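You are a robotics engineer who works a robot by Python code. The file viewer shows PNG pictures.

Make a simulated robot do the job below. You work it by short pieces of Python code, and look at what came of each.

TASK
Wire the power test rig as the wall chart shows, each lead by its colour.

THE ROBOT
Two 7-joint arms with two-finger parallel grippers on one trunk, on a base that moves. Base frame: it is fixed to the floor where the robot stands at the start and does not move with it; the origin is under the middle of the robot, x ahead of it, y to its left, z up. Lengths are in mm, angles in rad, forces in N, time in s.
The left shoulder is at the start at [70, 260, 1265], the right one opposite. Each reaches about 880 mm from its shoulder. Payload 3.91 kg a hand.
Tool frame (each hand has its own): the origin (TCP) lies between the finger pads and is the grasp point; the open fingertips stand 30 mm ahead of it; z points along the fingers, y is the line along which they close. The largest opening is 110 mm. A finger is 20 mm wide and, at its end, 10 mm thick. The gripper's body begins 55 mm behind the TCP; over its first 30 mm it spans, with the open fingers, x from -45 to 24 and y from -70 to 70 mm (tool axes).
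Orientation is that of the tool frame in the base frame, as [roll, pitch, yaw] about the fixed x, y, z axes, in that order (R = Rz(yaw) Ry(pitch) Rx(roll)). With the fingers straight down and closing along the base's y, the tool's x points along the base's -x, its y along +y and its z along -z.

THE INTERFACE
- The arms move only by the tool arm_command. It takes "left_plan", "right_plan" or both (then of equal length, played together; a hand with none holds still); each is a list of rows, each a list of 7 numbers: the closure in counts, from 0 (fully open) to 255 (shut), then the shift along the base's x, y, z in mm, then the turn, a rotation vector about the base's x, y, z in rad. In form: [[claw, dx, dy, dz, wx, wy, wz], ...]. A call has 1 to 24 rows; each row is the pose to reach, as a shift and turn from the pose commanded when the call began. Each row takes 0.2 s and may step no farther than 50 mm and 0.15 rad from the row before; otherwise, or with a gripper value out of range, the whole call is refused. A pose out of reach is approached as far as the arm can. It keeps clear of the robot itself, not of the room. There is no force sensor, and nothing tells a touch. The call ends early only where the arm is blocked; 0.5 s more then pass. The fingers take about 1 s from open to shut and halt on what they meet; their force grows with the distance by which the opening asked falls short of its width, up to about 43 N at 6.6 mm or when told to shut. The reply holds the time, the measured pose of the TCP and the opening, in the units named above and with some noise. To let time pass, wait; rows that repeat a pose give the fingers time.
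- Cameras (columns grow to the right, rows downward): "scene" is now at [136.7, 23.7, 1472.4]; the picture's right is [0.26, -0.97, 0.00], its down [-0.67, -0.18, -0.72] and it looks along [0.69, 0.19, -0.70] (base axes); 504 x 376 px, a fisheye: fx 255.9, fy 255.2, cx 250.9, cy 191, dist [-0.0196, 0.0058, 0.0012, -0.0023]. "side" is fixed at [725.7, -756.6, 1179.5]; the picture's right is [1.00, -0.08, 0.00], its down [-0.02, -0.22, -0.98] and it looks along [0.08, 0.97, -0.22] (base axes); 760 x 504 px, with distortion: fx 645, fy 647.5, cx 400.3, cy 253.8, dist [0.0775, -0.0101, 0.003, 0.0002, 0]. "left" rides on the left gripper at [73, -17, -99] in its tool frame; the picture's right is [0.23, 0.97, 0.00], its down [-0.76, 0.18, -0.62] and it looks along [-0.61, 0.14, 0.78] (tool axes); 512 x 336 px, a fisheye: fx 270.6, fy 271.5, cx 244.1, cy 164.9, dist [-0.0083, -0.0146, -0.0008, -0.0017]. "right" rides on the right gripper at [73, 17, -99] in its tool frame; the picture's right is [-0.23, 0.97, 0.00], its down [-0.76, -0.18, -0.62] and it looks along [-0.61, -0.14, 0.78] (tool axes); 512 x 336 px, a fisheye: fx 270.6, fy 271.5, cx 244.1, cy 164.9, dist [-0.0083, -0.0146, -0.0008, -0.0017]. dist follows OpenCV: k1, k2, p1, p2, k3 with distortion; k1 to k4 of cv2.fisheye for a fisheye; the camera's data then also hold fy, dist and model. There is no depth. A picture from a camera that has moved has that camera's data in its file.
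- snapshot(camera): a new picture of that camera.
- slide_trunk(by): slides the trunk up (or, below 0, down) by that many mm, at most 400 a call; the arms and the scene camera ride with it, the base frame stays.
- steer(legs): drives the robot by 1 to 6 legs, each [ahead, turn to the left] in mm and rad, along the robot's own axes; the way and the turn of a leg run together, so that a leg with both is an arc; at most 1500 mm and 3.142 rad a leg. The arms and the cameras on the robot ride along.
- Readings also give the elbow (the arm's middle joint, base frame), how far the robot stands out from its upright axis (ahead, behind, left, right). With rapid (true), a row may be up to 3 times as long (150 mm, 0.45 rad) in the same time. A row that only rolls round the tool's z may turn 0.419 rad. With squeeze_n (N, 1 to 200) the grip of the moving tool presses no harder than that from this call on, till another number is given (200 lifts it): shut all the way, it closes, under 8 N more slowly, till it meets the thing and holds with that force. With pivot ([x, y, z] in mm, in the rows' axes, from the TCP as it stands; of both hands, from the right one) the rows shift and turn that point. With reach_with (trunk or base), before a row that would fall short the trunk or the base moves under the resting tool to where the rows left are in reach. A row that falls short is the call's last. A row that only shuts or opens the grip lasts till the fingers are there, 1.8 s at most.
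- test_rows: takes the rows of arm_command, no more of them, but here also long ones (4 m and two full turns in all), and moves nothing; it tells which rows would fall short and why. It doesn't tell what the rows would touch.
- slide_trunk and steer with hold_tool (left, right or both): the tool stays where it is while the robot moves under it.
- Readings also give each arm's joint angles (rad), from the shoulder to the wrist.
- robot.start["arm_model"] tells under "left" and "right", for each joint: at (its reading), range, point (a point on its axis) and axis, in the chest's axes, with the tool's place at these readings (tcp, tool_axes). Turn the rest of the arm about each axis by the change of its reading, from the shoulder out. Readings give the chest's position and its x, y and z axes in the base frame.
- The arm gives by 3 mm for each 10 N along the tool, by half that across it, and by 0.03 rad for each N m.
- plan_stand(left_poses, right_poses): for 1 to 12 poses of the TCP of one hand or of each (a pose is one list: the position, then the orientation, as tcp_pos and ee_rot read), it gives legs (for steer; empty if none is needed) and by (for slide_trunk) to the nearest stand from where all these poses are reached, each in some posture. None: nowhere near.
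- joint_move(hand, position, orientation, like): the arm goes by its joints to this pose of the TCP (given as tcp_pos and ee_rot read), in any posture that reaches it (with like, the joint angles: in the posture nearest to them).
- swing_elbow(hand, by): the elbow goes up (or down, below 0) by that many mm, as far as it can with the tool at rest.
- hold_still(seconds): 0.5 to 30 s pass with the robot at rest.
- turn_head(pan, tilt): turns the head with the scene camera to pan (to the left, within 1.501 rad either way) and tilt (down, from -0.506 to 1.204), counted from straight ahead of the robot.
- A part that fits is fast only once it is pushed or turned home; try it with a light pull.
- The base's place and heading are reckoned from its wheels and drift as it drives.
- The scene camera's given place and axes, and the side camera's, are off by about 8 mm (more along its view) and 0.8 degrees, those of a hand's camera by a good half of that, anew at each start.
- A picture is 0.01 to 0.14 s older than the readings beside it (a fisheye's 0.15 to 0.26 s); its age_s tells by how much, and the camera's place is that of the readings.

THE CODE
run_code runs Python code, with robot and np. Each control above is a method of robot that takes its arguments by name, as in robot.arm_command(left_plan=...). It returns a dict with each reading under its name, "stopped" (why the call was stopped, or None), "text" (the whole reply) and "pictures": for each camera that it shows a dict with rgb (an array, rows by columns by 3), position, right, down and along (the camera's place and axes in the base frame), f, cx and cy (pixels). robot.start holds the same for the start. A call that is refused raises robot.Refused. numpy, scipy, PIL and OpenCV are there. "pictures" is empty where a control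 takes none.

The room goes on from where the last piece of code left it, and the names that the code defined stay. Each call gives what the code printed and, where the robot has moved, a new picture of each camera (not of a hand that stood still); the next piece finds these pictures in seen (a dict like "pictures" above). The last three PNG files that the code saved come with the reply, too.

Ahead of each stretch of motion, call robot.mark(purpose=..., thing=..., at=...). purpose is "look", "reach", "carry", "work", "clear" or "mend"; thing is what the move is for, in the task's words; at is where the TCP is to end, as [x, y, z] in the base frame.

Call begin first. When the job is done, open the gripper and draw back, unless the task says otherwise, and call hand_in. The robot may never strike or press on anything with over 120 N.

Request:
begin()

```text
The code runs in /workdir/runs/start0.
t: 0.0
left_tcp_pos: [514.4, 368.7, 1110.5]
left_ee_rot: [3.141, -0.001, 3.141]
left_gripper_width: 110.0
left_joint angles: [2.066, 0.805, -1.984, 1.772, -1.459, 0.321, 2.485]
left_elbow: [326.2, 513.5, 1389.3]
right_tcp_pos: [519.8, -76.6, 1189.9]
right_ee_rot: [3.141, 0.0, 3.141]
right_gripper_width: 109.9
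right_joint angles: [2.47, -0.017, -2.45, 1.688, -0.592, 0.803, -3.011]
right_elbow: [324.2, -234.3, 1545.5]
trunk travel left (down, up): [-775.0, 165.0]
robot x, y, heading: [-1.8, -0.9, -0.005]
stands out: [569.0, 284.0, 593.0, 327.0]
chest position: [-1.1, -0.6, 1265.6]
chest axes: [[1.0, 0.0, -0.0002], [0.0, 1.0, -0.0002], [0.0002, 0.0002, 1.0]]
head pan, tilt: [0.264, 0.77]
at 0 s; pictures: scene, right, left, side
```

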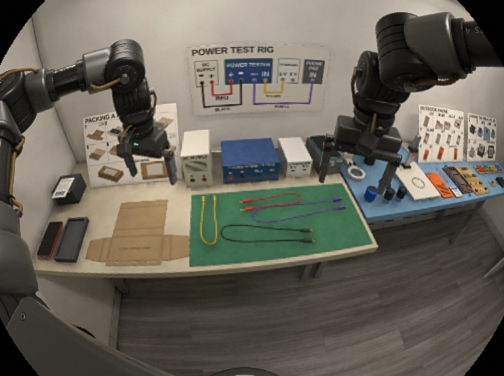

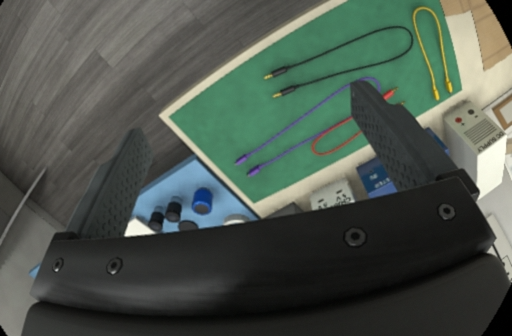

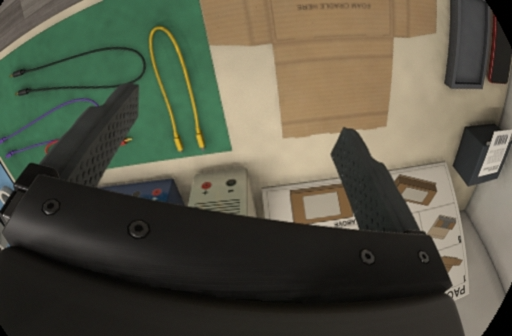

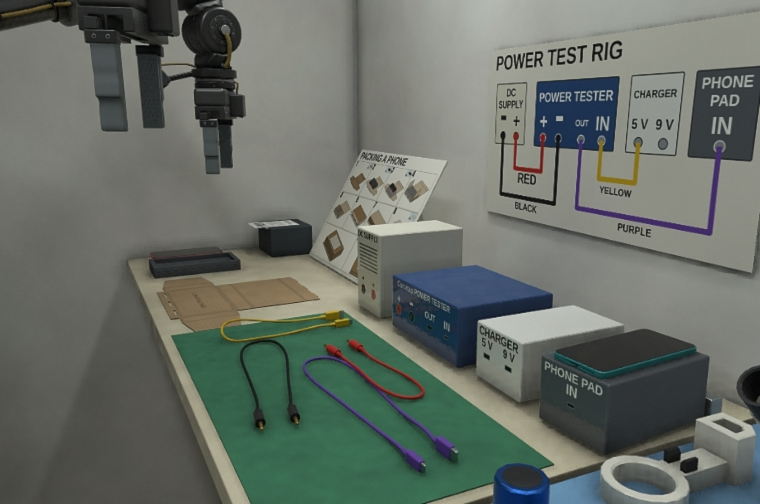

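```python
import cv2, json
from PIL import Image
print(robot.start.keys())
print(robot.start['text'])
for k,v in robot.start['pictures'].items():
    print(k,{a:(b if a!='rgb' else b.shape) for a,b in v.items()})
print(robot.start['arm_model'])
def crop(p,box,s,name):
    im=Image.fromarray(p['rgb'] if isinstance(p,dict) else p).crop(box)
    im=im.resize((int(im.width*s),int(im.height*s)),Image.BICUBIC); im.save(name)
P=robot.start['pictures']
crop(P['side'],(340,200,760,480),3.5,'a.png')
crop(P['side'],(480,20,760,280),4,'b.png')
crop(P['scene'],(170,110,390,280),6,'c.png')
```

```text
dict_keys(['stopped', 'text', 't', 'left_tcp_pos', 'left_ee_rot', 'left_gripper_width', 'left_joint angles', 'left_elbow', 'right_tcp_pos', 'right_ee_rot', 'right_gripper_width', 'right_joint angles', 'right_elbow', 'trunk travel left (down, up)', 'robot x, y, heading', 'stands out', 'chest position', 'chest axes', 'head pan, tilt', 'pictures', 'arm_model'])
t: 0.0
left_tcp_pos: [514.4, 368.7, 1110.5]
left_ee_rot: [3.141, -0.001, 3.141]
left_gripper_width: 110.0
left_joint angles: [2.066, 0.805, -1.984, 1.772, -1.459, 0.321, 2.485]
left_elbow: [326.2, 513.5, 1389.3]
right_tcp_pos: [519.8, -76.6, 1189.9]
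right_ee_rot: [3.141, 0.0, 3.141]
right_gripper_width: 109.9
right_joint angles: [2.47, -0.017, -2.45, 1.688, -0.592, 0.803, -3.011]
right_elbow: [324.2, -234.3, 1545.5]
trunk travel left (down, up): [-775.0, 165.0]
robot x, y, heading: [-1.8, -0.9, -0.005]
stands out: [569.0, 284.0, 593.0, 327.0]
chest position: [-1.1, -0.6, 1265.6]
chest axes: [[1.0, 0.0, -0.0002], [0.0, 1.0, -0.0002], [0.0002, 0.0002, 1.0]]
head pan, tilt: [0.264, 0.77]
scene {'position': array([ 136.7,   23.7, 1472.4]), 'right': array([ 2.612e-01, -9.653e-01,  1.000e-04]), 'down': array([-0.672 , -0.182 , -0.7178]), 'along': array([ 0.6929,  0.1875, -0.6962]), 'f': 255.9, 'cx': 250.9, 'cy': 191.0, 'fy': 255.2, 'dist': array([-0.0196,  0.0058,  0.0012, -0.0023]), 'model': 'fisheye', 'age_s': 0.199, 'rgb': (376, 504, 3)}
right {'position': array([ 448.5,  -60.6, 1287.7]), 'right': array([ 0.2283,  0.9736, -0.001 ]), 'down': array([ 0.7614, -0.178 ,  0.6233]), 'along': array([ 0.6067, -0.143 , -0.7819]), 'f': 270.6, 'cx': 244.1, 'cy': 164.9, 'fy': 271.5, 'dist': array([-0.0083, -0.0146, -0.0008, -0.0017]), 'model': 'fisheye', 'age_s': 0.187, 'rgb': (336, 512, 3)}
left {'position': array([ 442.5,  350.7, 1208. ]), 'right': array([-2.278e-01,  9.737e-01, -4.000e-04]), 'down': array([0.7616, 0.1784, 0.623 ]), 'along': array([ 0.6067,  0.1417, -0.7822]), 'f': 270.6, 'cx': 244.1, 'cy': 164.9, 'fy': 271.5, 'dist': array([-0.0083, -0.0146, -0.0008, -0.0017]), 'model': 'fisheye', 'age_s': 0.199, 'rgb': (336, 512, 3)}
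side {'position': array([ 725.7, -756.6, 1179.5]), 'right': array([ 0.9966, -0.0825,  0.    ]), 'down': array([-0.0182, -0.2194, -0.9755]), 'along': array([ 0.0805,  0.9721, -0.2201]), 'f': 645.0, 'cx': 400.3, 'cy': 253.8, 'fy': 647.5, 'dist': array([ 0.0775, -0.0101,  0.003 ,  0.0002,  0.    ]), 'model': 'radial', 'age_s': 0.061, 'rgb': (504, 760, 3)}
{'left': {'at': [2.06664, 0.80442, -1.98479, 1.77116, -1.45997, 0.32097, 2.48448], 'range': [[-1.15192, 2.96706], [-0.40143, 2.56563], [-2.56563, 2.56563], [0.03491, 2.51327], [-1.46608, 1.46608], [-2.00713, 2.00713], [-3.00197, 3.00197]], 'point': [[69.8, 187.6, 0.1], [69.8, 259.9, 0.1], [139.0, 341.7, 37.6], [324.5, 512.9, 123.8], [495.1, 353.2, 109.3], [514.5, 368.1, 35.7], [514.5, 368.1, -19.3]], 'axis': [[0.0, -1.0, -0.0002], [-0.4759, -0.0001, 0.8795], [-0.6099, -0.7204, -0.3302], [0.1808, 0.2791, -0.9431], [-0.7513, -0.5796, -0.3156], [-0.6108, 0.7918, -0.0001], [-0.0002, 0.0, 1.0]], 'slides': [False, False, False, False, False, False, False], 'tcp': [514.5, 368.1, -154.3], 'tool_axes': [[-1.0, 0.0, -0.0002], [0.0, 1.0, 0.0], [0.0002, 0.0, -1.0]]}, 'right': {'at': [2.46947, -0.01693, -2.45097, 1.68861, -0.59097, 0.8032, -3.00999], 'range': [[-1.15192, 2.96706], [-0.40143, 2.56563], [-2.56563, 2.56563], [0.03491, 2.51327], [-1.46608, 1.46608], [-2.00713, 2.00713], [-3.00197, 3.00197]], 'point': [[69.8, -188.0, 0.1], [69.8, -260.4, 0.0], [140.4, -258.4, 88.9], [323.8, -234.3, 281.0], [465.7, -85.1, 169.5], [521.0, -77.8, 115.7], [521.0, -77.8, 60.7]], 'axis': [[0.0, -1.0, -0.0002], [0.7826, 0.0001, -0.6225], [0.6224, 0.0168, 0.7825], [-0.5066, 0.7707, 0.3865], [0.6882, 0.0915, 0.7197], [-0.1314, 0.9913, -0.0004], [0.0002, -0.0004, -1.0]], 'slides': [False, False, False, False, False, False, False], 'tcp': [521.0, -77.8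, -74.3], 'tool_axes': [[-1.0, -0.0001, -0.0002], [-0.0001, 1.0, -0.0004], [0.0002, -0.0004, -1.0]]}}
at 0 s; pictures: a.png, b.png, c.png
```

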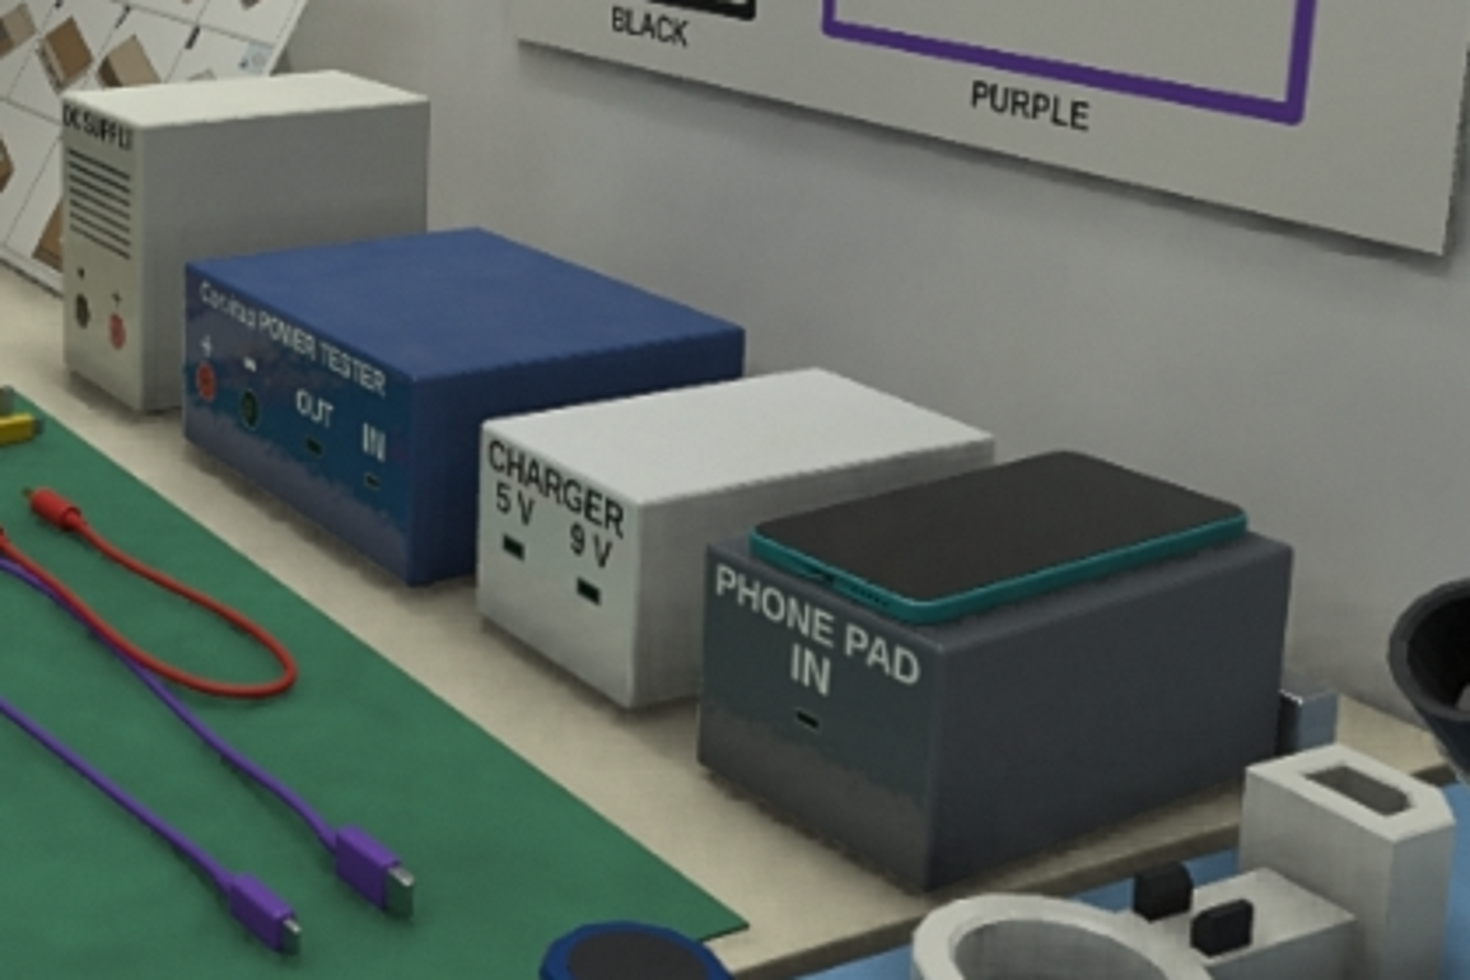

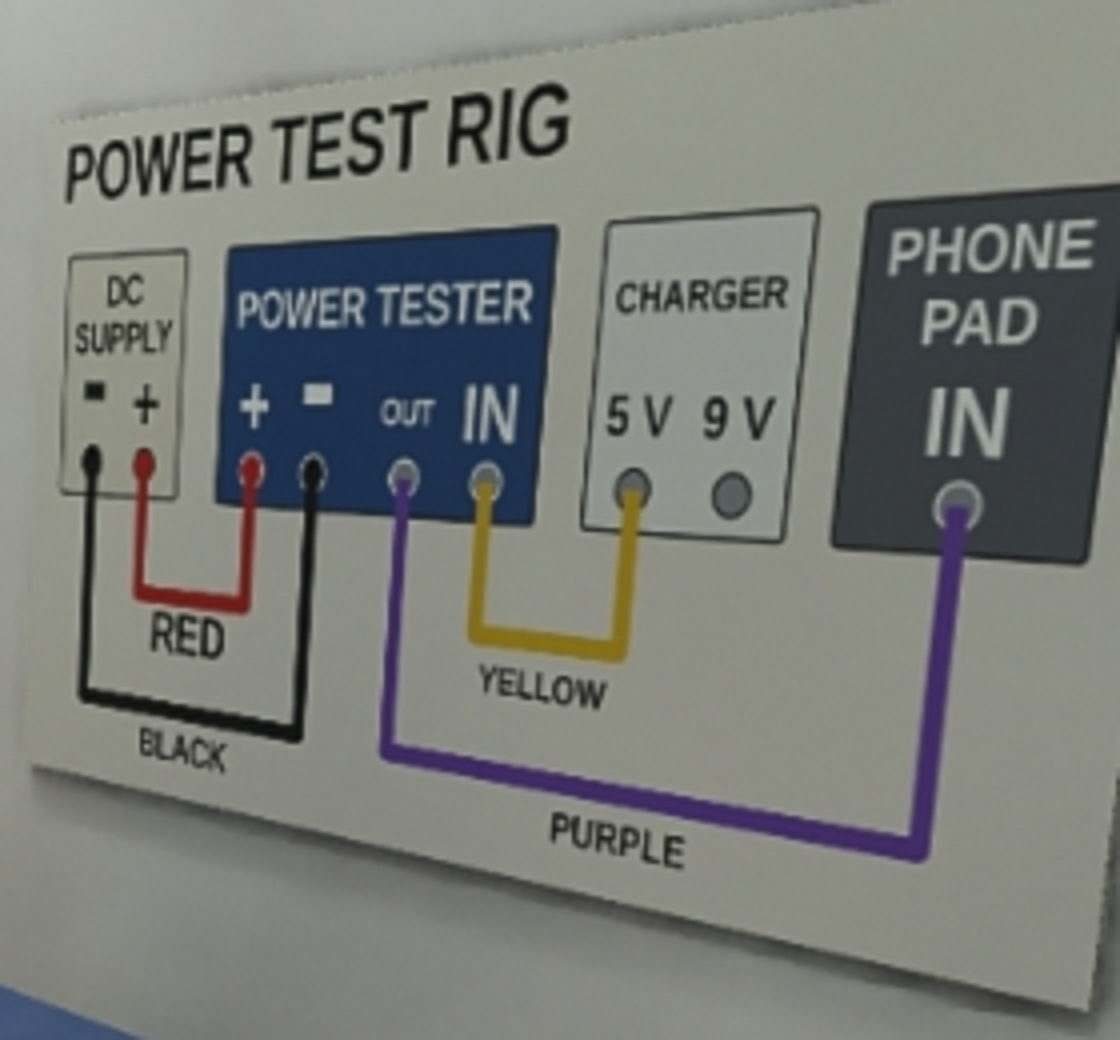

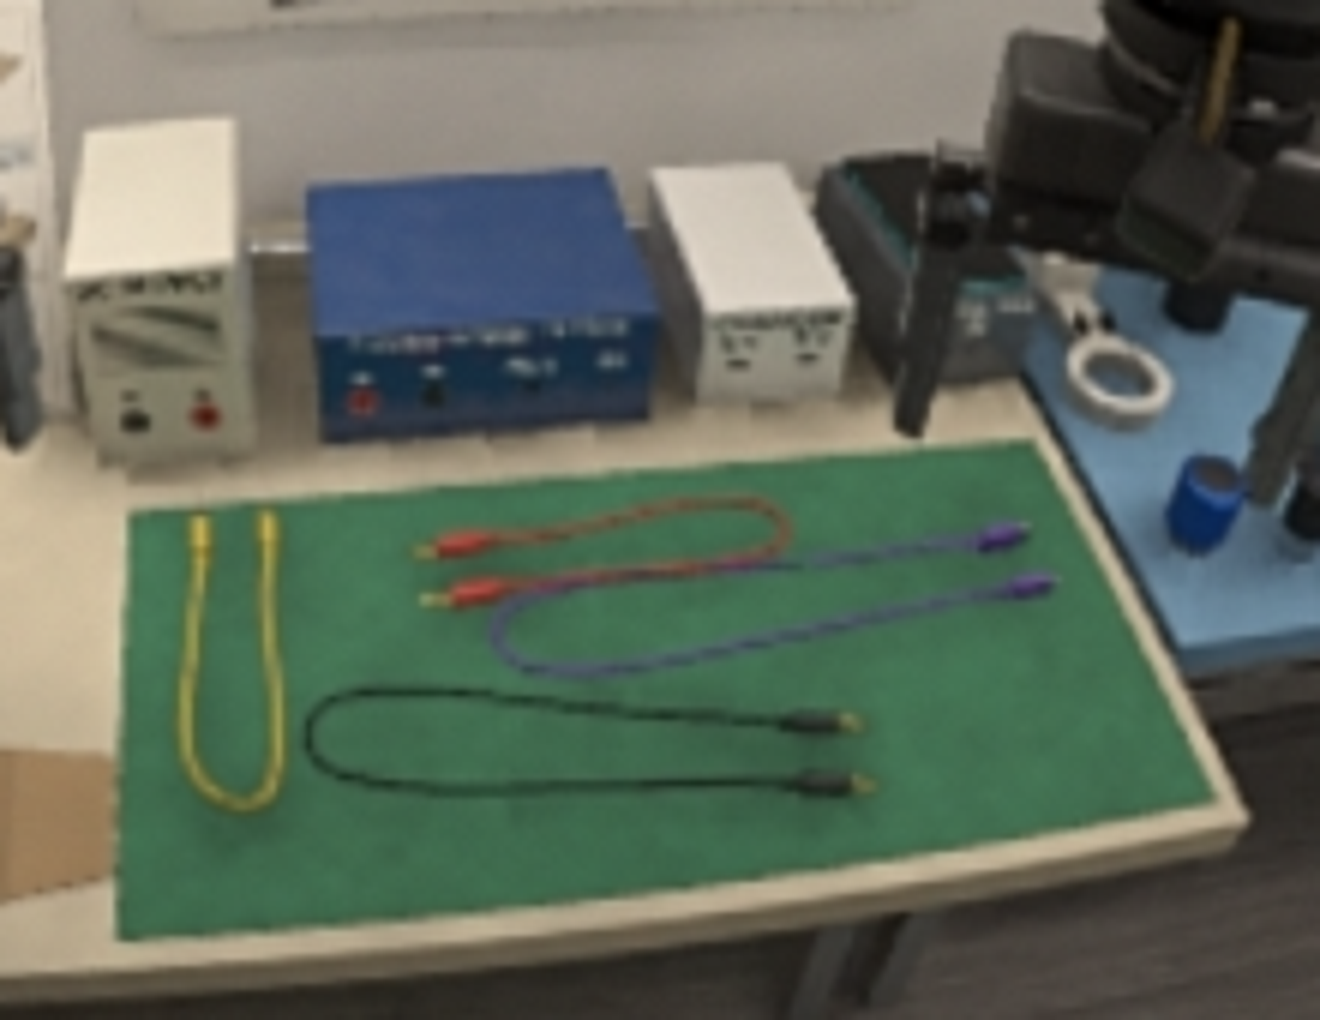

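```python
from scipy.spatial.transform import Rotation as Rot
from scipy.optimize import least_squares
np.set_printoptions(precision=2,suppress=True,linewidth=150)
def Rcam(p): 
    R=np.array([p['right'],p['down'],p['along']],float).T
    U,S,V=np.linalg.svd(R); return U@V
def proj_c(p,Xc):
    Xc=np.atleast_2d(Xc); d=p['dist']
    if p['model']=='fisheye':
        r=np.hypot(Xc[:,0],Xc[:,1]); th=np.arctan2(r,Xc[:,2])
        td=th*(1+d[0]*th**2+d[1]*th**4+d[2]*th**6+d[3]*th**8)
        s=td/np.maximum(r,1e-9); x=Xc[:,0]*s; y=Xc[:,1]*s
    else:
        a=Xc[:,0]/Xc[:,2]; b=Xc[:,1]/Xc[:,2]; r2=a*a+b*b
        k=1+d[0]*r2+d[1]*r2**2+d[4]*r2**3
        x=a*k+2*d[2]*a*b+d[3]*(r2+2*a*a); y=b*k+d[2]*(r2+2*b*b)+2*d[3]*a*b
    return np.c_[p['f']*x+p['cx'],p['fy']*y+p['cy']]
def proj(p,X):
    X=np.atleast_2d(np.array(X,float)); return proj_c(p,(X-p['position'])@Rcam(p))
def ray_c(p,uv):
    uv=np.atleast_2d(np.array(uv,float)); d=p['dist']
    x=(uv[:,0]-p['cx'])/p['f']; y=(uv[:,1]-p['cy'])/p['fy']
    if p['model']=='fisheye':
        td=np.hypot(x,y); th=td.copy()
        for i in range(20): th=td/(1+d[0]*th**2+d[1]*th**4+d[2]*th**6+d[3]*th**8)
        s=np.sin(th)/np.maximum(td,1e-9); return np.c_[x*s,y*s,np.cos(th)]
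    a,b=x.copy(),y.copy()
    for i in range(20):
        r2=a*a+b*b; k=1+d[0]*r2+d[1]*r2**2+d[4]*r2**3
        a,b=(x-2*d[2]*a*b-d[3]*(r2+2*a*a))/k,(y-d[2]*(r2+2*b*b)-2*d[3]*a*b)/k
    v=np.c_[a,b,np.ones_like(a)]; return v/np.linalg.norm(v,axis=1)[:,None]
def ray(p,uv): return ray_c(p,uv)@Rcam(p).T
def onplane(p,uv,val,ax=2):
    r=ray(p,uv); t=(val-p['position'][ax])/r[:,ax]; return p['position']+r*t[:,None]
def tri(obs):
    A=np.zeros((3,3)); b=np.zeros(3)
    for p,uv in obs:
        r=ray(p,uv)[0]; M=np.eye(3)-np.outer(r,r); A+=M; b+=M@p['position']
    X=np.linalg.solve(A,b); return X,[ (proj(p,X)[0]-uv).round(1).tolist() for p,uv in obs]
r=robot.snapshot(camera='side'); print(r.keys()); print(r['text'])
def avg(cam,n=8):
    ps=[];rs=[]
    for i in range(n):
        r=robot.snapshot(camera=cam); ps.append(r['pictures'][cam]); rs.append(r)
    p=dict(ps[-1]); p['rgbf']=np.mean([q['rgb'].astype(float) for q in ps],0); p['rgb']=np.clip(p['rgbf']+.5,0,255).astype(np.uint8)
    for k in ['position','right','down','along']: p[k]=np.mean([q[k] for q in ps],0)
    p['all']=ps; p['rs']=[{k:v for k,v in r.items() if k!='pictures'} for r in rs]
    return p
import time
t0=time.time()
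A0={c:avg(c,8) for c in ['side','scene','left','right']}
print(time.time()-t0)
for c in A0: print(c,np.std([q['position'] for q in A0[c]['all']],0),np.std([q['along'] for q in A0[c]['all']],0)*1000, np.std([q['rgb'].astype(float) for q in A0[c]['all']],0).mean())
print(A0['left']['rs'][-1])
```

```text
dict_keys(['stopped', 'text', 'taken', 'pictures'])
taken
16.371785163879395
side [0. 0. 0.] [0. 0. 0.] 0.7237938877522637
scene [0. 0. 0.] [0. 0. 0.] 0.683145628179497
left [0. 0. 0.] [0. 0. 0.] 4.176320354064056
right [0. 0. 0.] [0. 0. 0.] 4.371673568129347
{'stopped': None, 'text': 'taken', 'taken': ''}
at 0 s; pictures: none, as the robot has not moved
```

```python
from PIL import ImageDraw
def view(p,box,s,name,pts=None,gain=1.0,gamma=1.0,grid=10,lines=None):
    a=p['rgbf'] if 'rgbf' in p else p['rgb'].astype(float)
    a=255*np.clip(a*gain/255,0,1)**gamma
    x0,y0,x1,y1=[int(v) for v in box]
    M=np.array([[s,0,-(x0-0.5)*s-0.5],[0,s,-(y0-0.5)*s-0.5]],float)
    b=cv2.warpAffine(a.astype(np.float32),M,(int((x1-x0)*s),int((y1-y0)*s)),flags=cv2.INTER_CUBIC)
    im=Image.fromarray(np.clip(b,0,255).astype(np.uint8)); d=ImageDraw.Draw(im)
    f=lambda u,v:((u-x0+0.5)*s-0.5,(v-y0+0.5)*s-0.5)
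    if grid:
        for u in range((x0//grid+1)*grid,x1,grid):
            X,_=f(u,0); d.line([X,0,X,8],fill=(255,255,0)); d.text((X+2,8),str(u),fill=(255,255,0))
            for v in range((y0//grid+1)*grid,y1,grid):
                X,Y=f(u,v); d.ellipse([X-1,Y-1,X+1,Y+1],fill=(0,255,255))
        for v in range((y0//grid+1)*grid,y1,grid):
            _,Y=f(0,v); d.line([0,Y,8,Y],fill=(255,255,0)); d.text((10,Y-5),str(v),fill=(255,255,0))
    if pts is not None:
        for u,v in np.atleast_2d(pts):
            X,Y=f(u,v); d.line([X-5,Y,X+5,Y],fill=(255,0,255)); d.line([X,Y-5,X,Y+5],fill=(255,0,255))
    if lines is not None:
        for L in lines:
            d.line([f(u,v) for u,v in L],fill=(255,0,255))
    if name: im.save(name)
    return im
view(A0['side'],(210,290,480,490),5.5,'a.png',gamma=0.8)
view(A0['right'],(220,0,512,230),5,'b.png',gamma=0.8)
view(A0['left'],(0,10,280,230),5,'c.png',gamma=0.8)
```

```text
at 0 s; pictures: a.png, b.png, c.png
```

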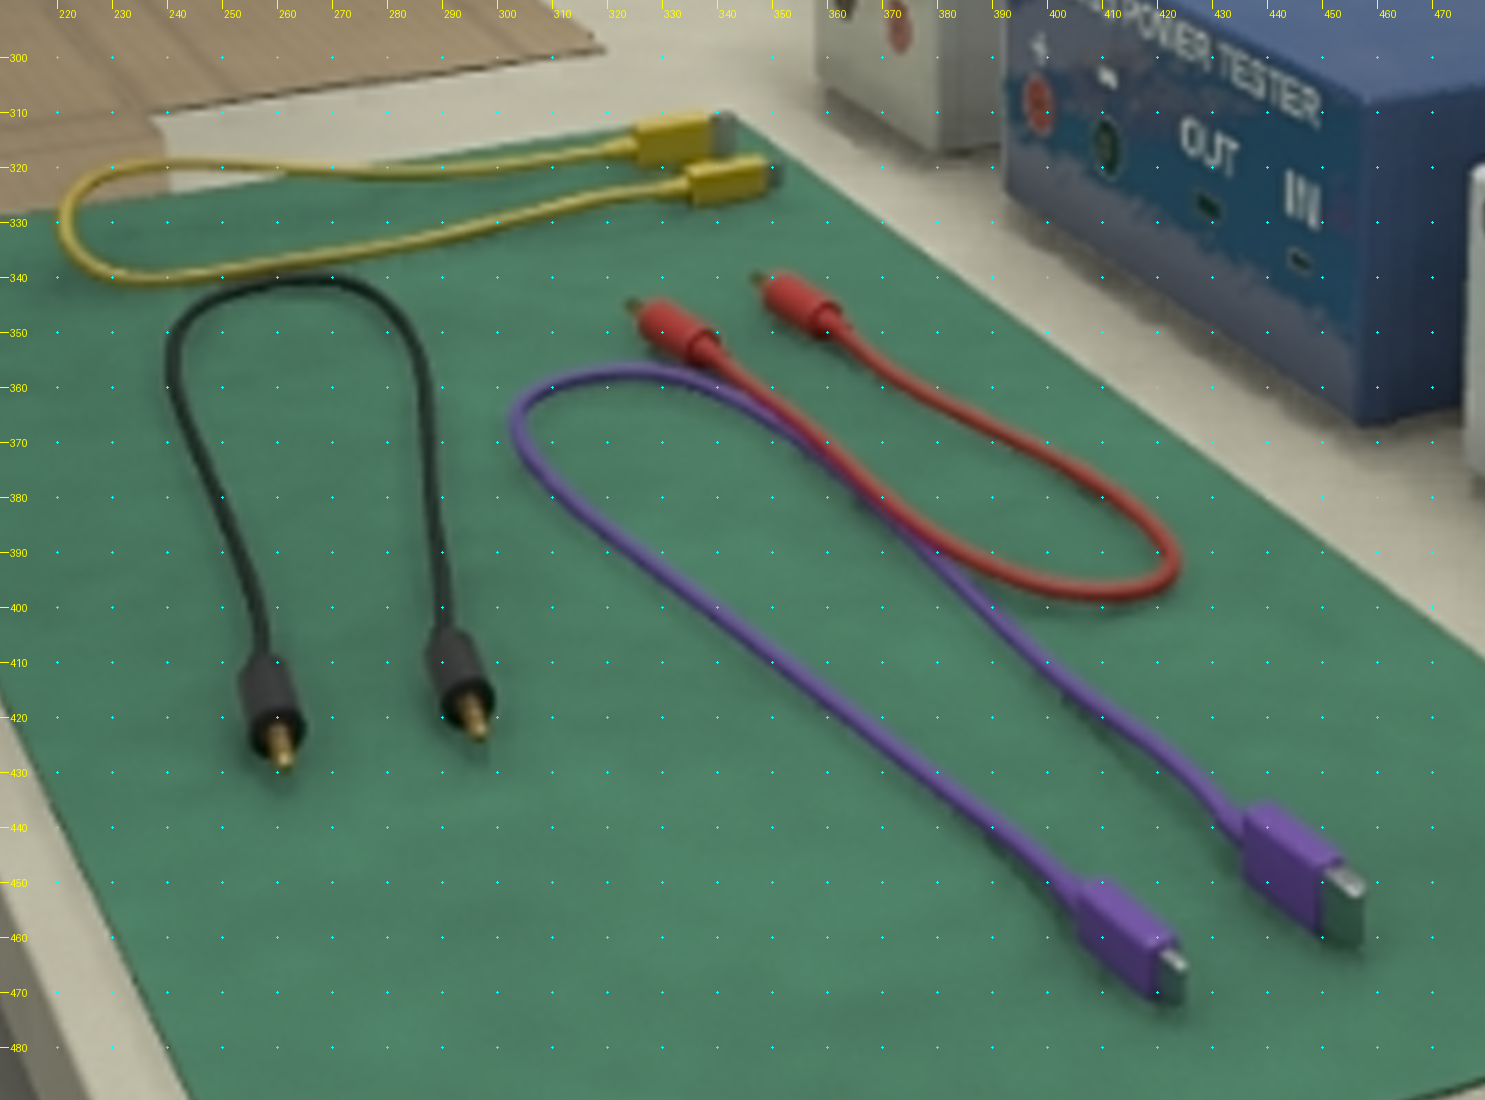

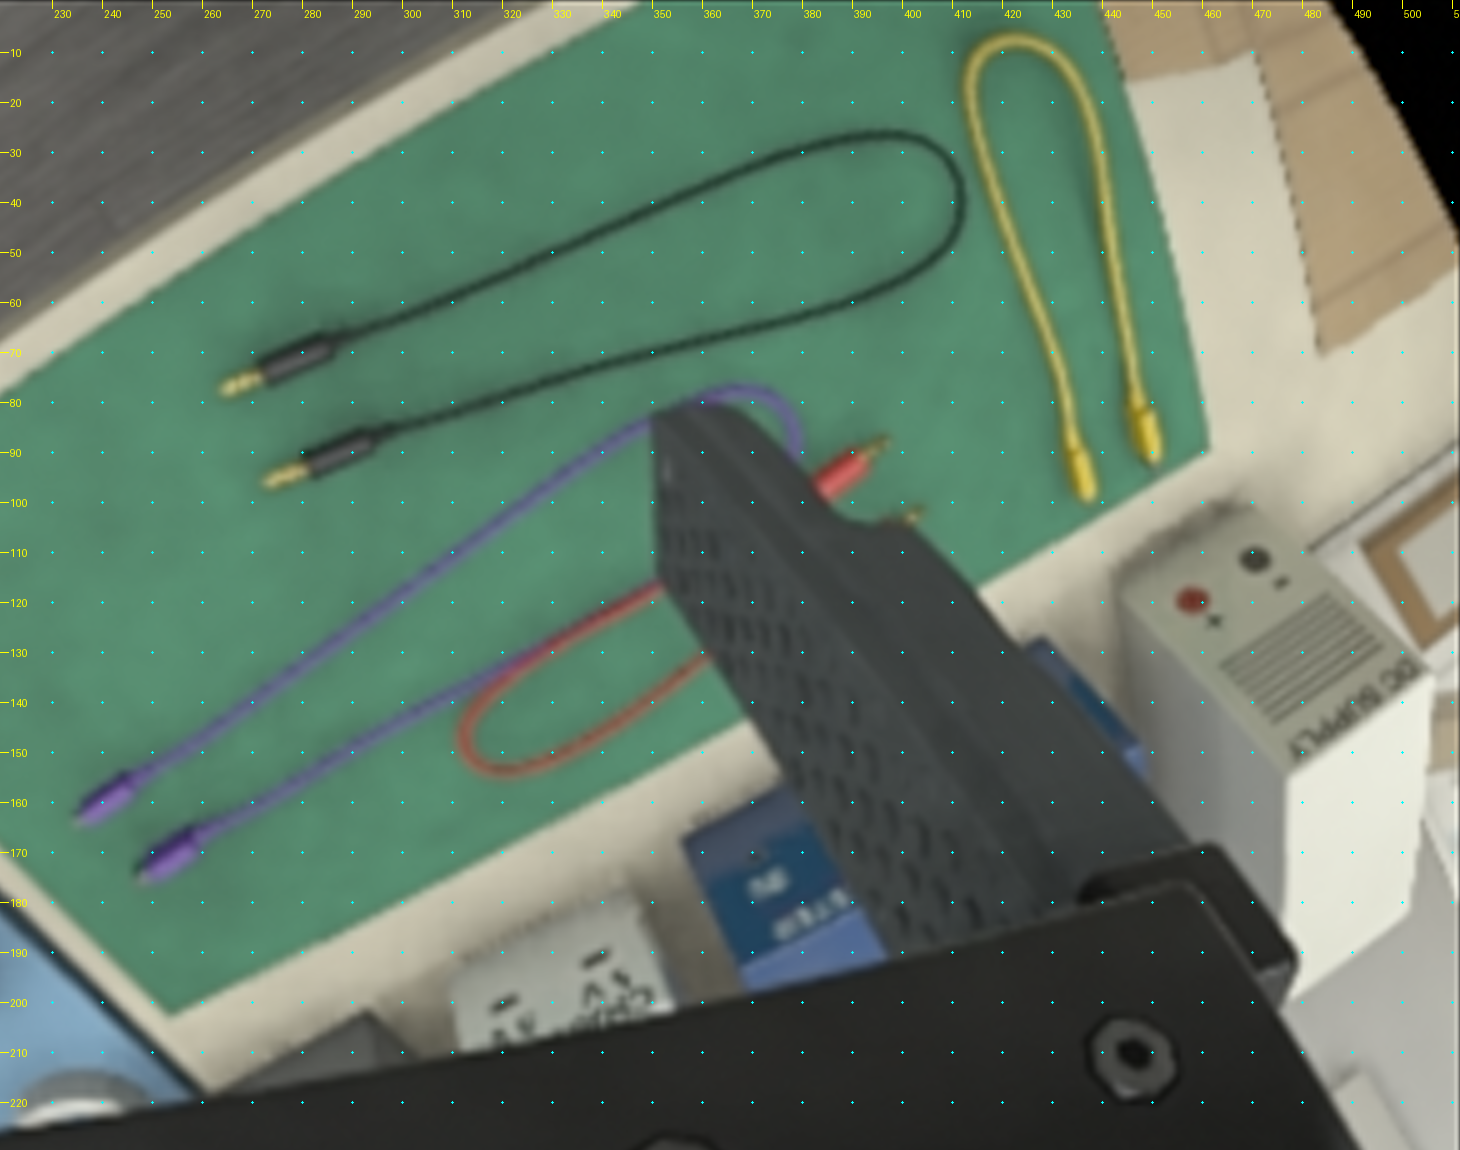

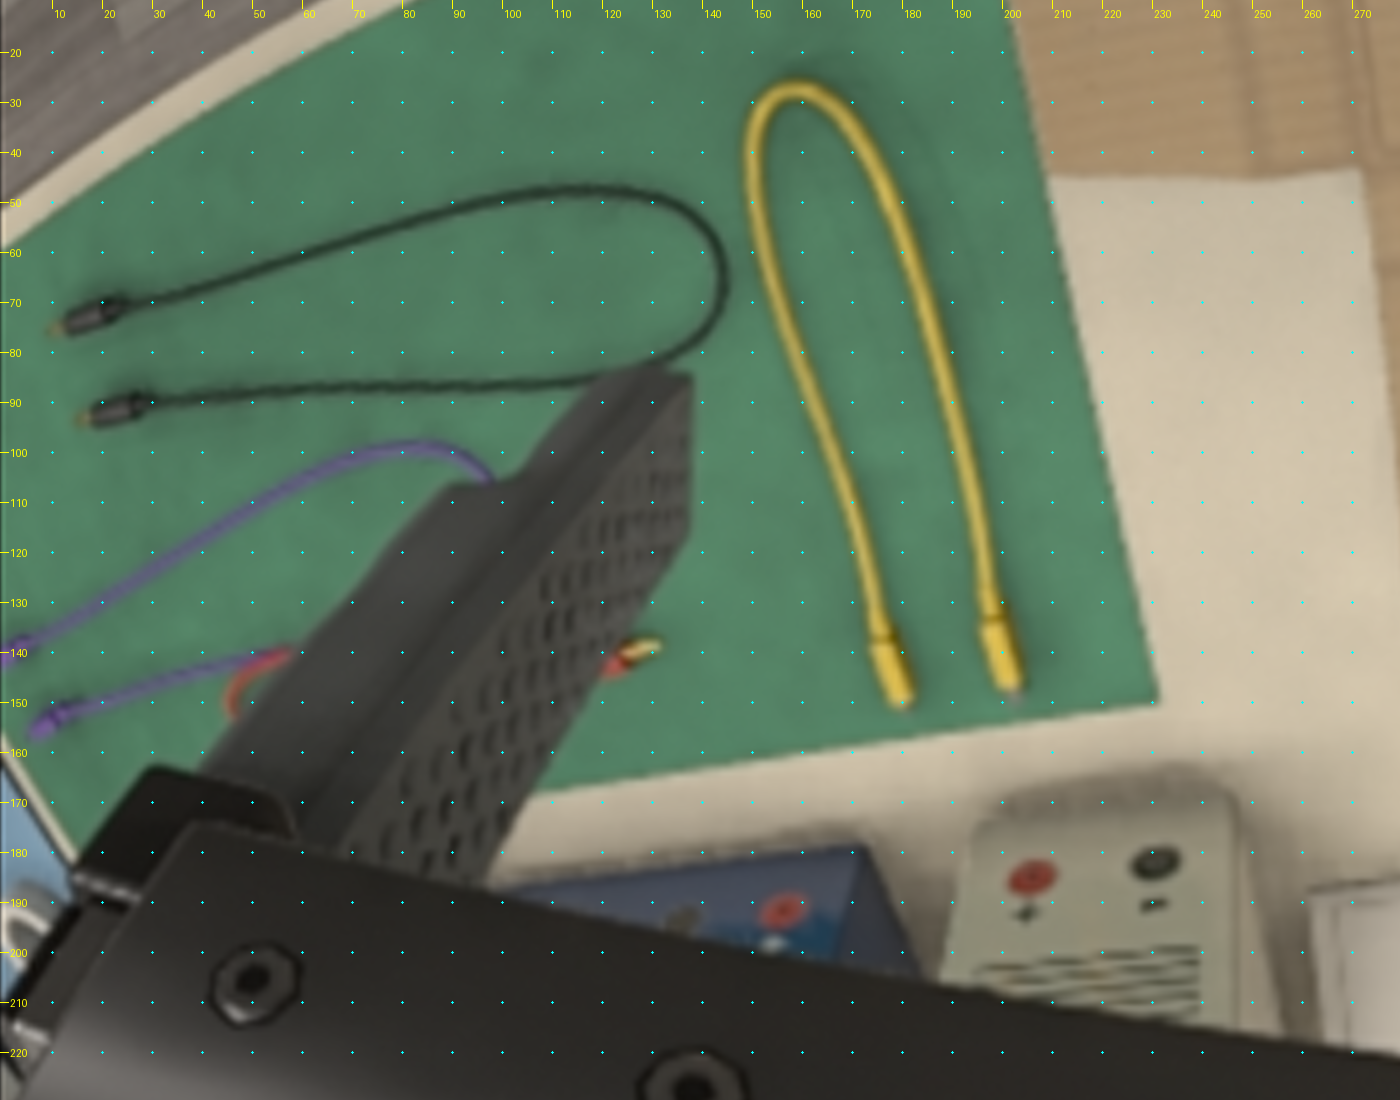

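```python
view(A0['side'],(345,210,560,410),7,'a.png',gamma=0.7)
view(A0['side'],(460,290,730,480),5.5,'b.png',gamma=0.7)
view(A0['scene'],(175,120,385,275),7,'c.png',gamma=0.8)
```

```text
at 0 s; pictures: a.png, b.png, c.png
```

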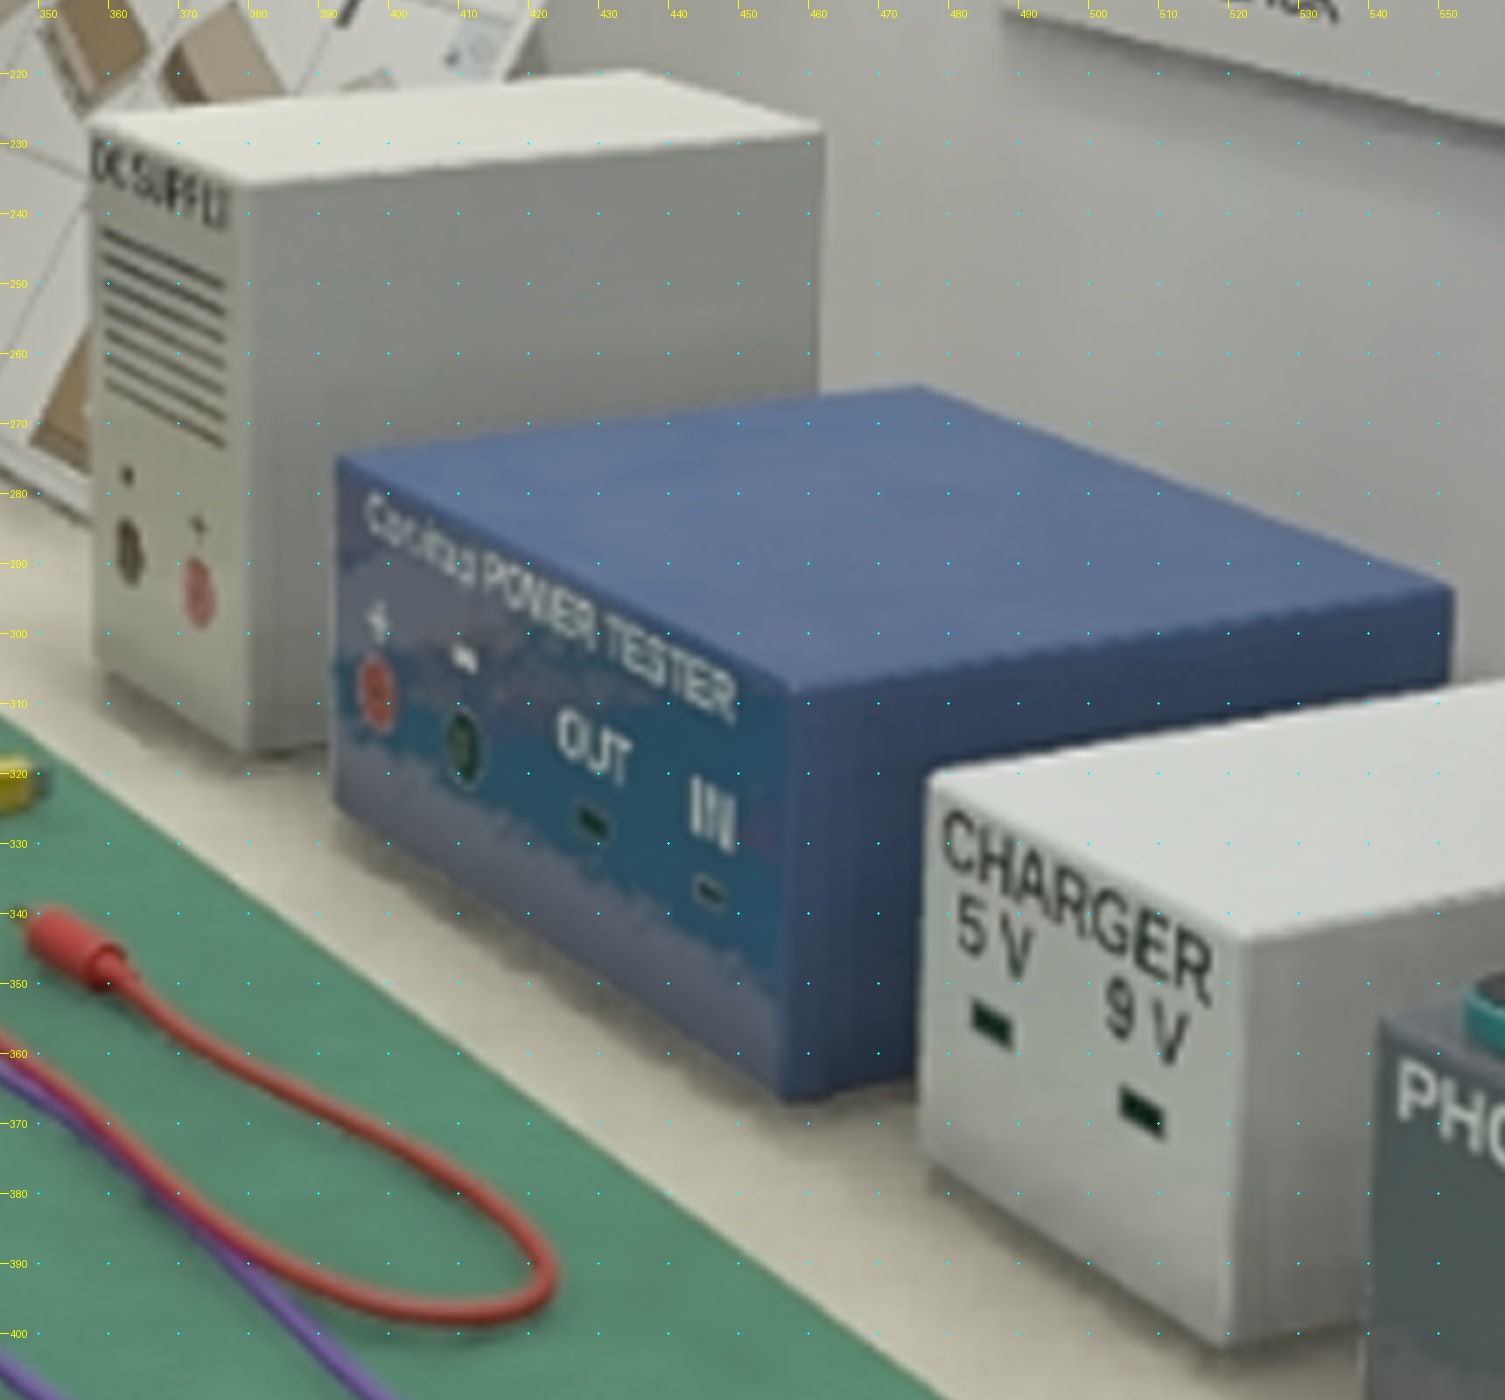

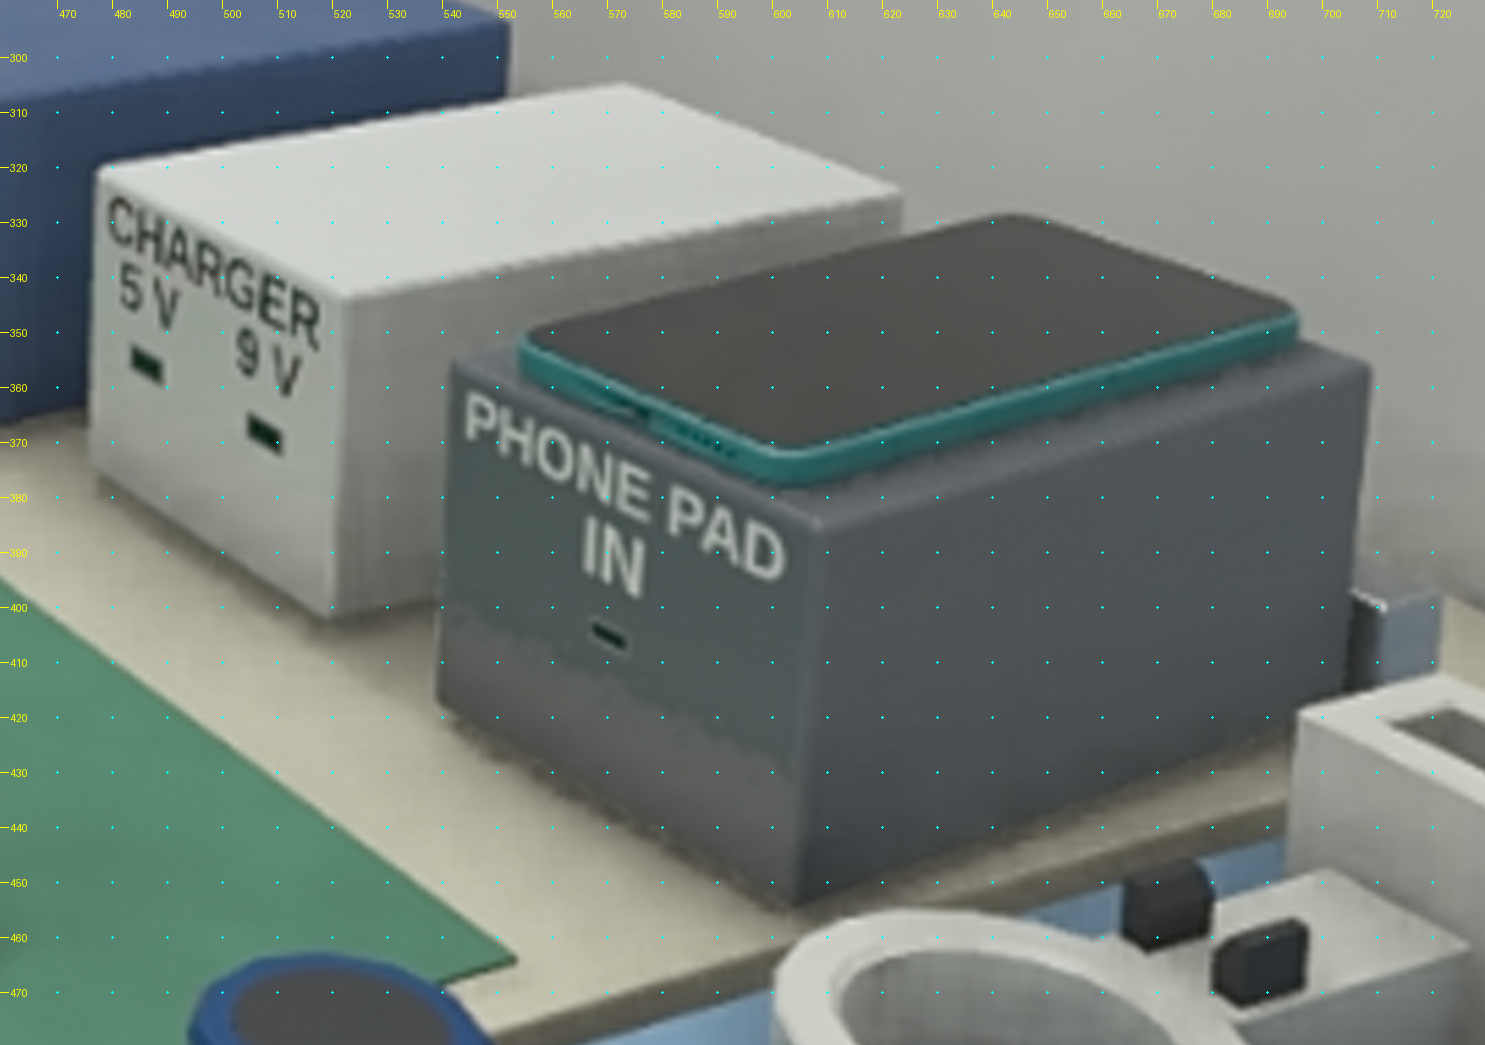

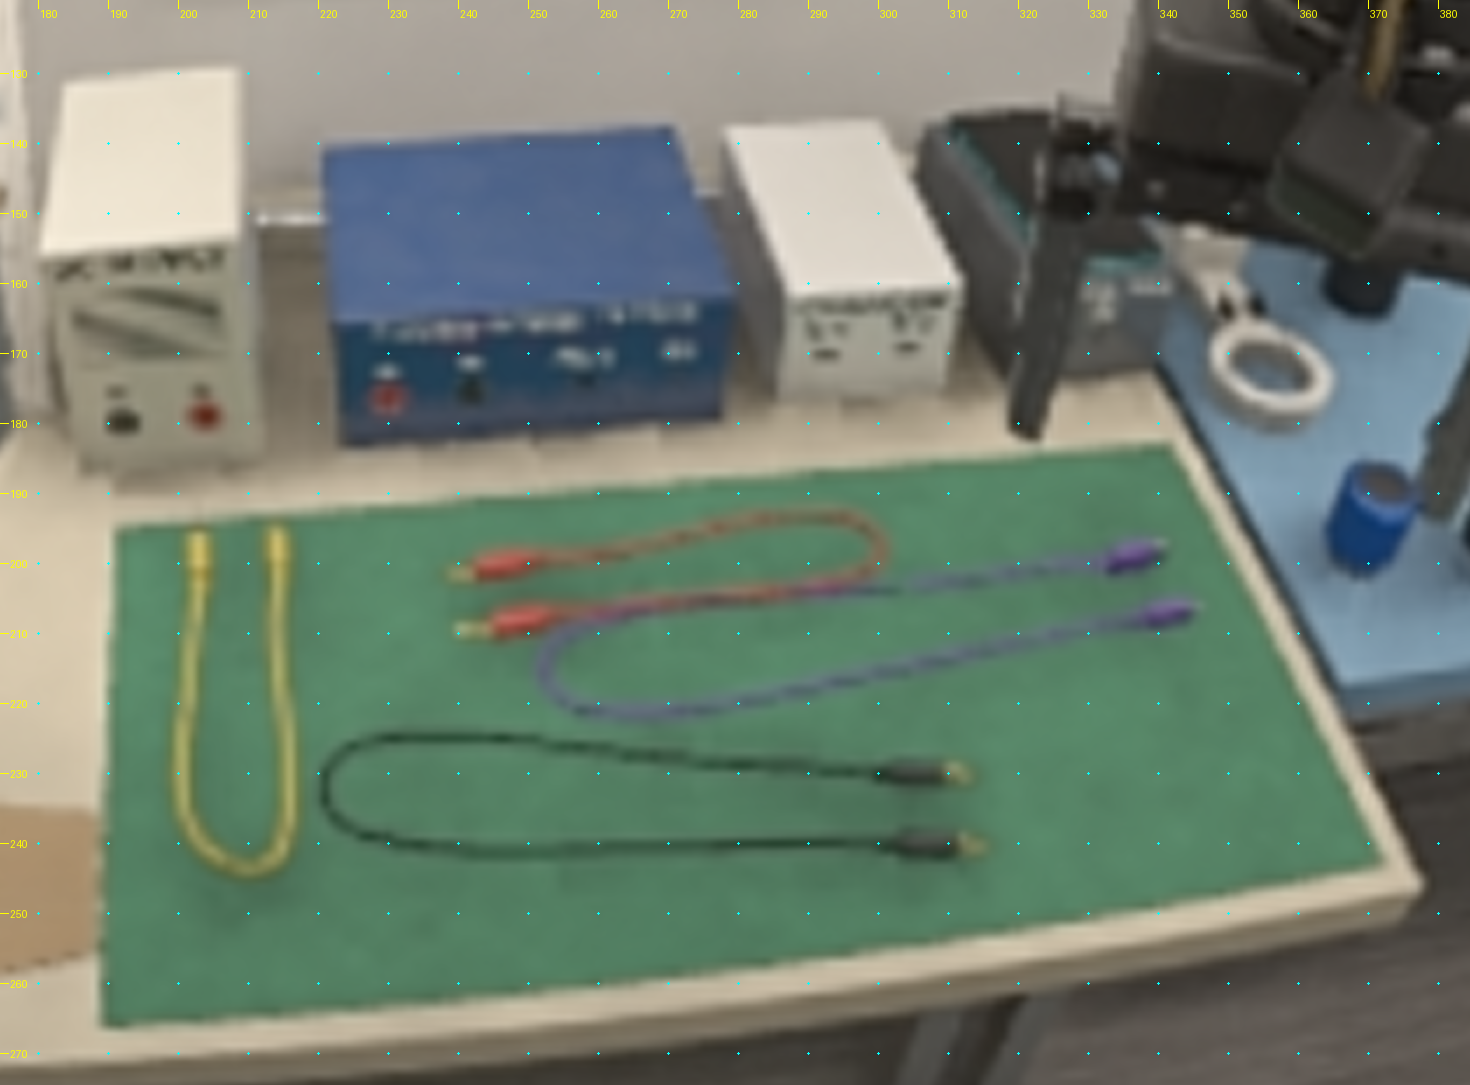

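```python
def px(X,Y,x0,y0,s): return np.array([(X+0.5)/s+x0-0.5,(Y+0.5)/s+y0-0.5])
OBS=[]  # (imgname, point, uv, sigma)
IM={}
def add(img,x0,y0,s,d,sig=0.5):
    for k,(X,Y) in d.items(): OBS.append((img,k,px(X,Y,x0,y0,s),sig))
for c in A0: IM[c+'0']=(c,A0[c])
add('side0',345,210,7,dict(sFL=(88,120),sFR=(243,185),sBR=(824,128),sBL=(637,69),Sm=(130,552),Sp=(199,593),tFL=(335,457),tFR=(795,688),tBR=(1455,587),tBL=(920,383),tbFL=(335,803),tbFR=(787,1105),Tp=(378,695),Tm=(463,748),OUT=(593,824),TIN=(708,892),cFL=(928,772),cFR=(1245,940),V5=(992,1026),V9=(1142,1113)))
add('side0',460,290,5.5,dict(cBL=(625,82),cBR=(903,190),mFR=(518,961)))
add('side0',210,290,5.5,dict(mFL=(735,116),k1t=(285,762),k1=(271,708),k2t=(480,733),k2=(460,680),r1t=(756,278),r1=(802,305),r2t=(630,304),r2=(679,331),pA=(1292,870),pC=(1128,938),yA=(672,141),yC=(727,182)))
add('scene0',175,120,7,dict(sFL=(41,252),sFR=(243,238),sBR=(238,67),sBL=(64,82),Sm=(123,421),Sp=(205,415),tFL=(331,322),tFR=(736,292),tBR=(675,126),tBL=(320,148),tbFL=(340,447),tbFR=(722,418),Tp=(388,398),Tm=(471,390),OUT=(586,379),cFL=(787,292),cFR=(962,280),cBL=(723,126),cBR=(880,120),V5=(826,355),V9=(907,347),mFL=(114,526),mFR=(1171,443),k1t=(988,845),k1=(925,844),k2t=(973,773),k2=(917,773),r1t=(445,575),r1=(503,566),r2t=(452,630),r2=(521,621),pA=(1133,556),pC=(1168,615),yA=(198,552),yC=(277,546)))
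add('right0',220,0,5,dict(mFL=(1211,451),mFR=(171,1018),k1t=(220,391),k1=(299,360),k2t=(264,485),k2=(341,455),r2t=(891,440),r1t=(923,513),pA=(171,855),pC=(108,799),yA=(1146,432),yC=(1081,474),Sm=(1255,559),Sp=(1193,600),sFR=(1289,773),sFL=(1435,676),V5=(596,958),V9=(505,1004),TIN=(758,855),tbFR=(682,840),tbFL=(1043,637),sBR=(1290,1000),sBL=(1410,912)))
add('left0',0,10,5,dict(mFL=(1160,703),yA=(1000,654),yC=(892,676),Sm=(1155,863),Sp=(1032,877),Tp=(784,910),tbFL=(864,845),r1t=(661,645),k1=(91,316),k2=(116,412)))
CAMS=['side','scene','left','right']
def corr(p,c):
    q=dict(p); R=Rcam(p); q['position']=p['position']+R@c[:3]; R2=R@Rot.from_rotvec(c[3:6]).as_matrix()
    q['right'],q['down'],q['along']=R2.T; return q
def BA(extra=None,verbose=True):
    names=sorted({o[1] for o in OBS if sum(1 for q in OBS if q[1]==o[1])>=2})
    X0=np.array([tri([(IM[o[0]][1],o[2]) for o in OBS if o[1]==n])[0] for n in names])
    idx={n:i for i,n in enumerate(names)}
    ims=sorted({o[0] for o in OBS})
    G={im:[o for o in OBS if o[0]==im and o[1] in idx] for im in ims}
    def f(x,full=False):
        C={c:x[6*i:6*i+6] for i,c in enumerate(CAMS)}; X=x[24:].reshape(-1,3); res=[]; info=[]
        for im in ims:
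            c,p=IM[im]; q=corr(p,C[c]); g=G[im]
            e=proj(q,X[[idx[o[1]] for o in g]])-np.array([o[2] for o in g])
            res.append((e/np.array([o[3] for o in g])[:,None]).ravel()); info+=[(im,o[1],ee) for o,ee in zip(g,e)]
        for c in CAMS:
            k=1 if c in('side','scene') else .55
            res.append(C[c]/np.array([5*k,5*k,8*k,.009*k,.009*k,.009*k]))
        D={n:X[i] for n,i in idx.items()}
        if extra: res.append(np.array(extra(D)))
        if full: return C,D,info
        return np.concatenate(res)
    s=least_squares(f,np.r_[np.zeros(24),X0.ravel()],x_scale='jac',loss='soft_l1',f_scale=2)
    C,D,info=f(s.x,True)
    if verbose:
        for c in C: print(c,C[c][:3],np.degrees(C[c][3:]))
        print('rms',np.sqrt(np.mean([e@e for _,_,e in info])),[(a,b,e.round(1)) for a,b,e in info if np.linalg.norm(e)>1.0])
    return C,D
def ex(D):
    r=[(D['mFL'][2]-D['mFR'][2])/.5,(D['k1'][2]-D['r1'][2])/.7,(D['k2'][2]-D['r2'][2])/.7]
    for b in 'stc':
        z=[D[b+k][2] for k in('FL','FR','BL','BR')]; r+=list((z-np.mean(z))/.7)
    return r
C,D=BA(ex)
for n in D: print(n,D[n])
```

```text
side [-2.25 -4.14  1.05] [ 0.17  0.04 -0.01]
scene [ 2.97 -0.67 -2.72] [ 0.09  0.55 -0.4 ]
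left [ 1.64 -1.66 -0.  ] [0.13 0.21 0.01]
right [-0.33  1.47  5.16] [ 0.04 -0.01  0.25]
rms 0.3920605439960949 [('right0', 'sBR', array([-1. ,  0.8])), ('scene0', 'sBR', array([-1.2, -0.3]))]
OUT [845.67 175.11 860.92]
Sm [750.74 402.03 860.3 ]
Sp [767.28 361.33 860.43]
TIN [863.75 130.96 860.33]
Tm [822.82 231.94 860.13]
Tp [806.35 272.5  860.31]
V5 [907.04  53.77 860.13]
V9 [925.31   9.67 860.4 ]
cBL [1055.1   142.16  902.16]
cBR [1091.4    50.28  902.26]
cFL [899.09  80.   902.44]
cFR [936.81 -12.94 902.03]
k1 [616.62 -37.35 829.34]
k1t [622.91 -66.09 831.05]
k2 [655.88 -28.83 829.74]
k2t [662.03 -57.16 830.94]
mFL [712.84 394.78 821.22]
mFR [ 934.89 -150.78  821.37]
pA [ 823.39 -127.73  831.61]
pC [ 789.14 -147.43  830.1 ]
r1 [733.04 190.01 829.69]
r1t [720.48 215.95 829.02]
r2 [699.17 171.55 830.16]
r2t [685.31 198.78 828.95]
sBL [897.44 492.95 972.03]
sBR [934.42 405.86 971.41]
sFL [742.5  427.13 972.27]
sFR [777.67 335.04 971.81]
tBL [953.43 361.76 912.18]
tBR [1031.5   167.57  912.19]
tFL [798.08 298.1  912.22]
tFR [876.89 104.56 912.48]
tbFL [798.1  296.14 826.  ]
tbFR [877.07 105.29 824.29]
yA [694.66 337.21 832.65]
yC [712.59 301.35 830.49]
at 0 s; pictures: none, as the robot has not moved
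```

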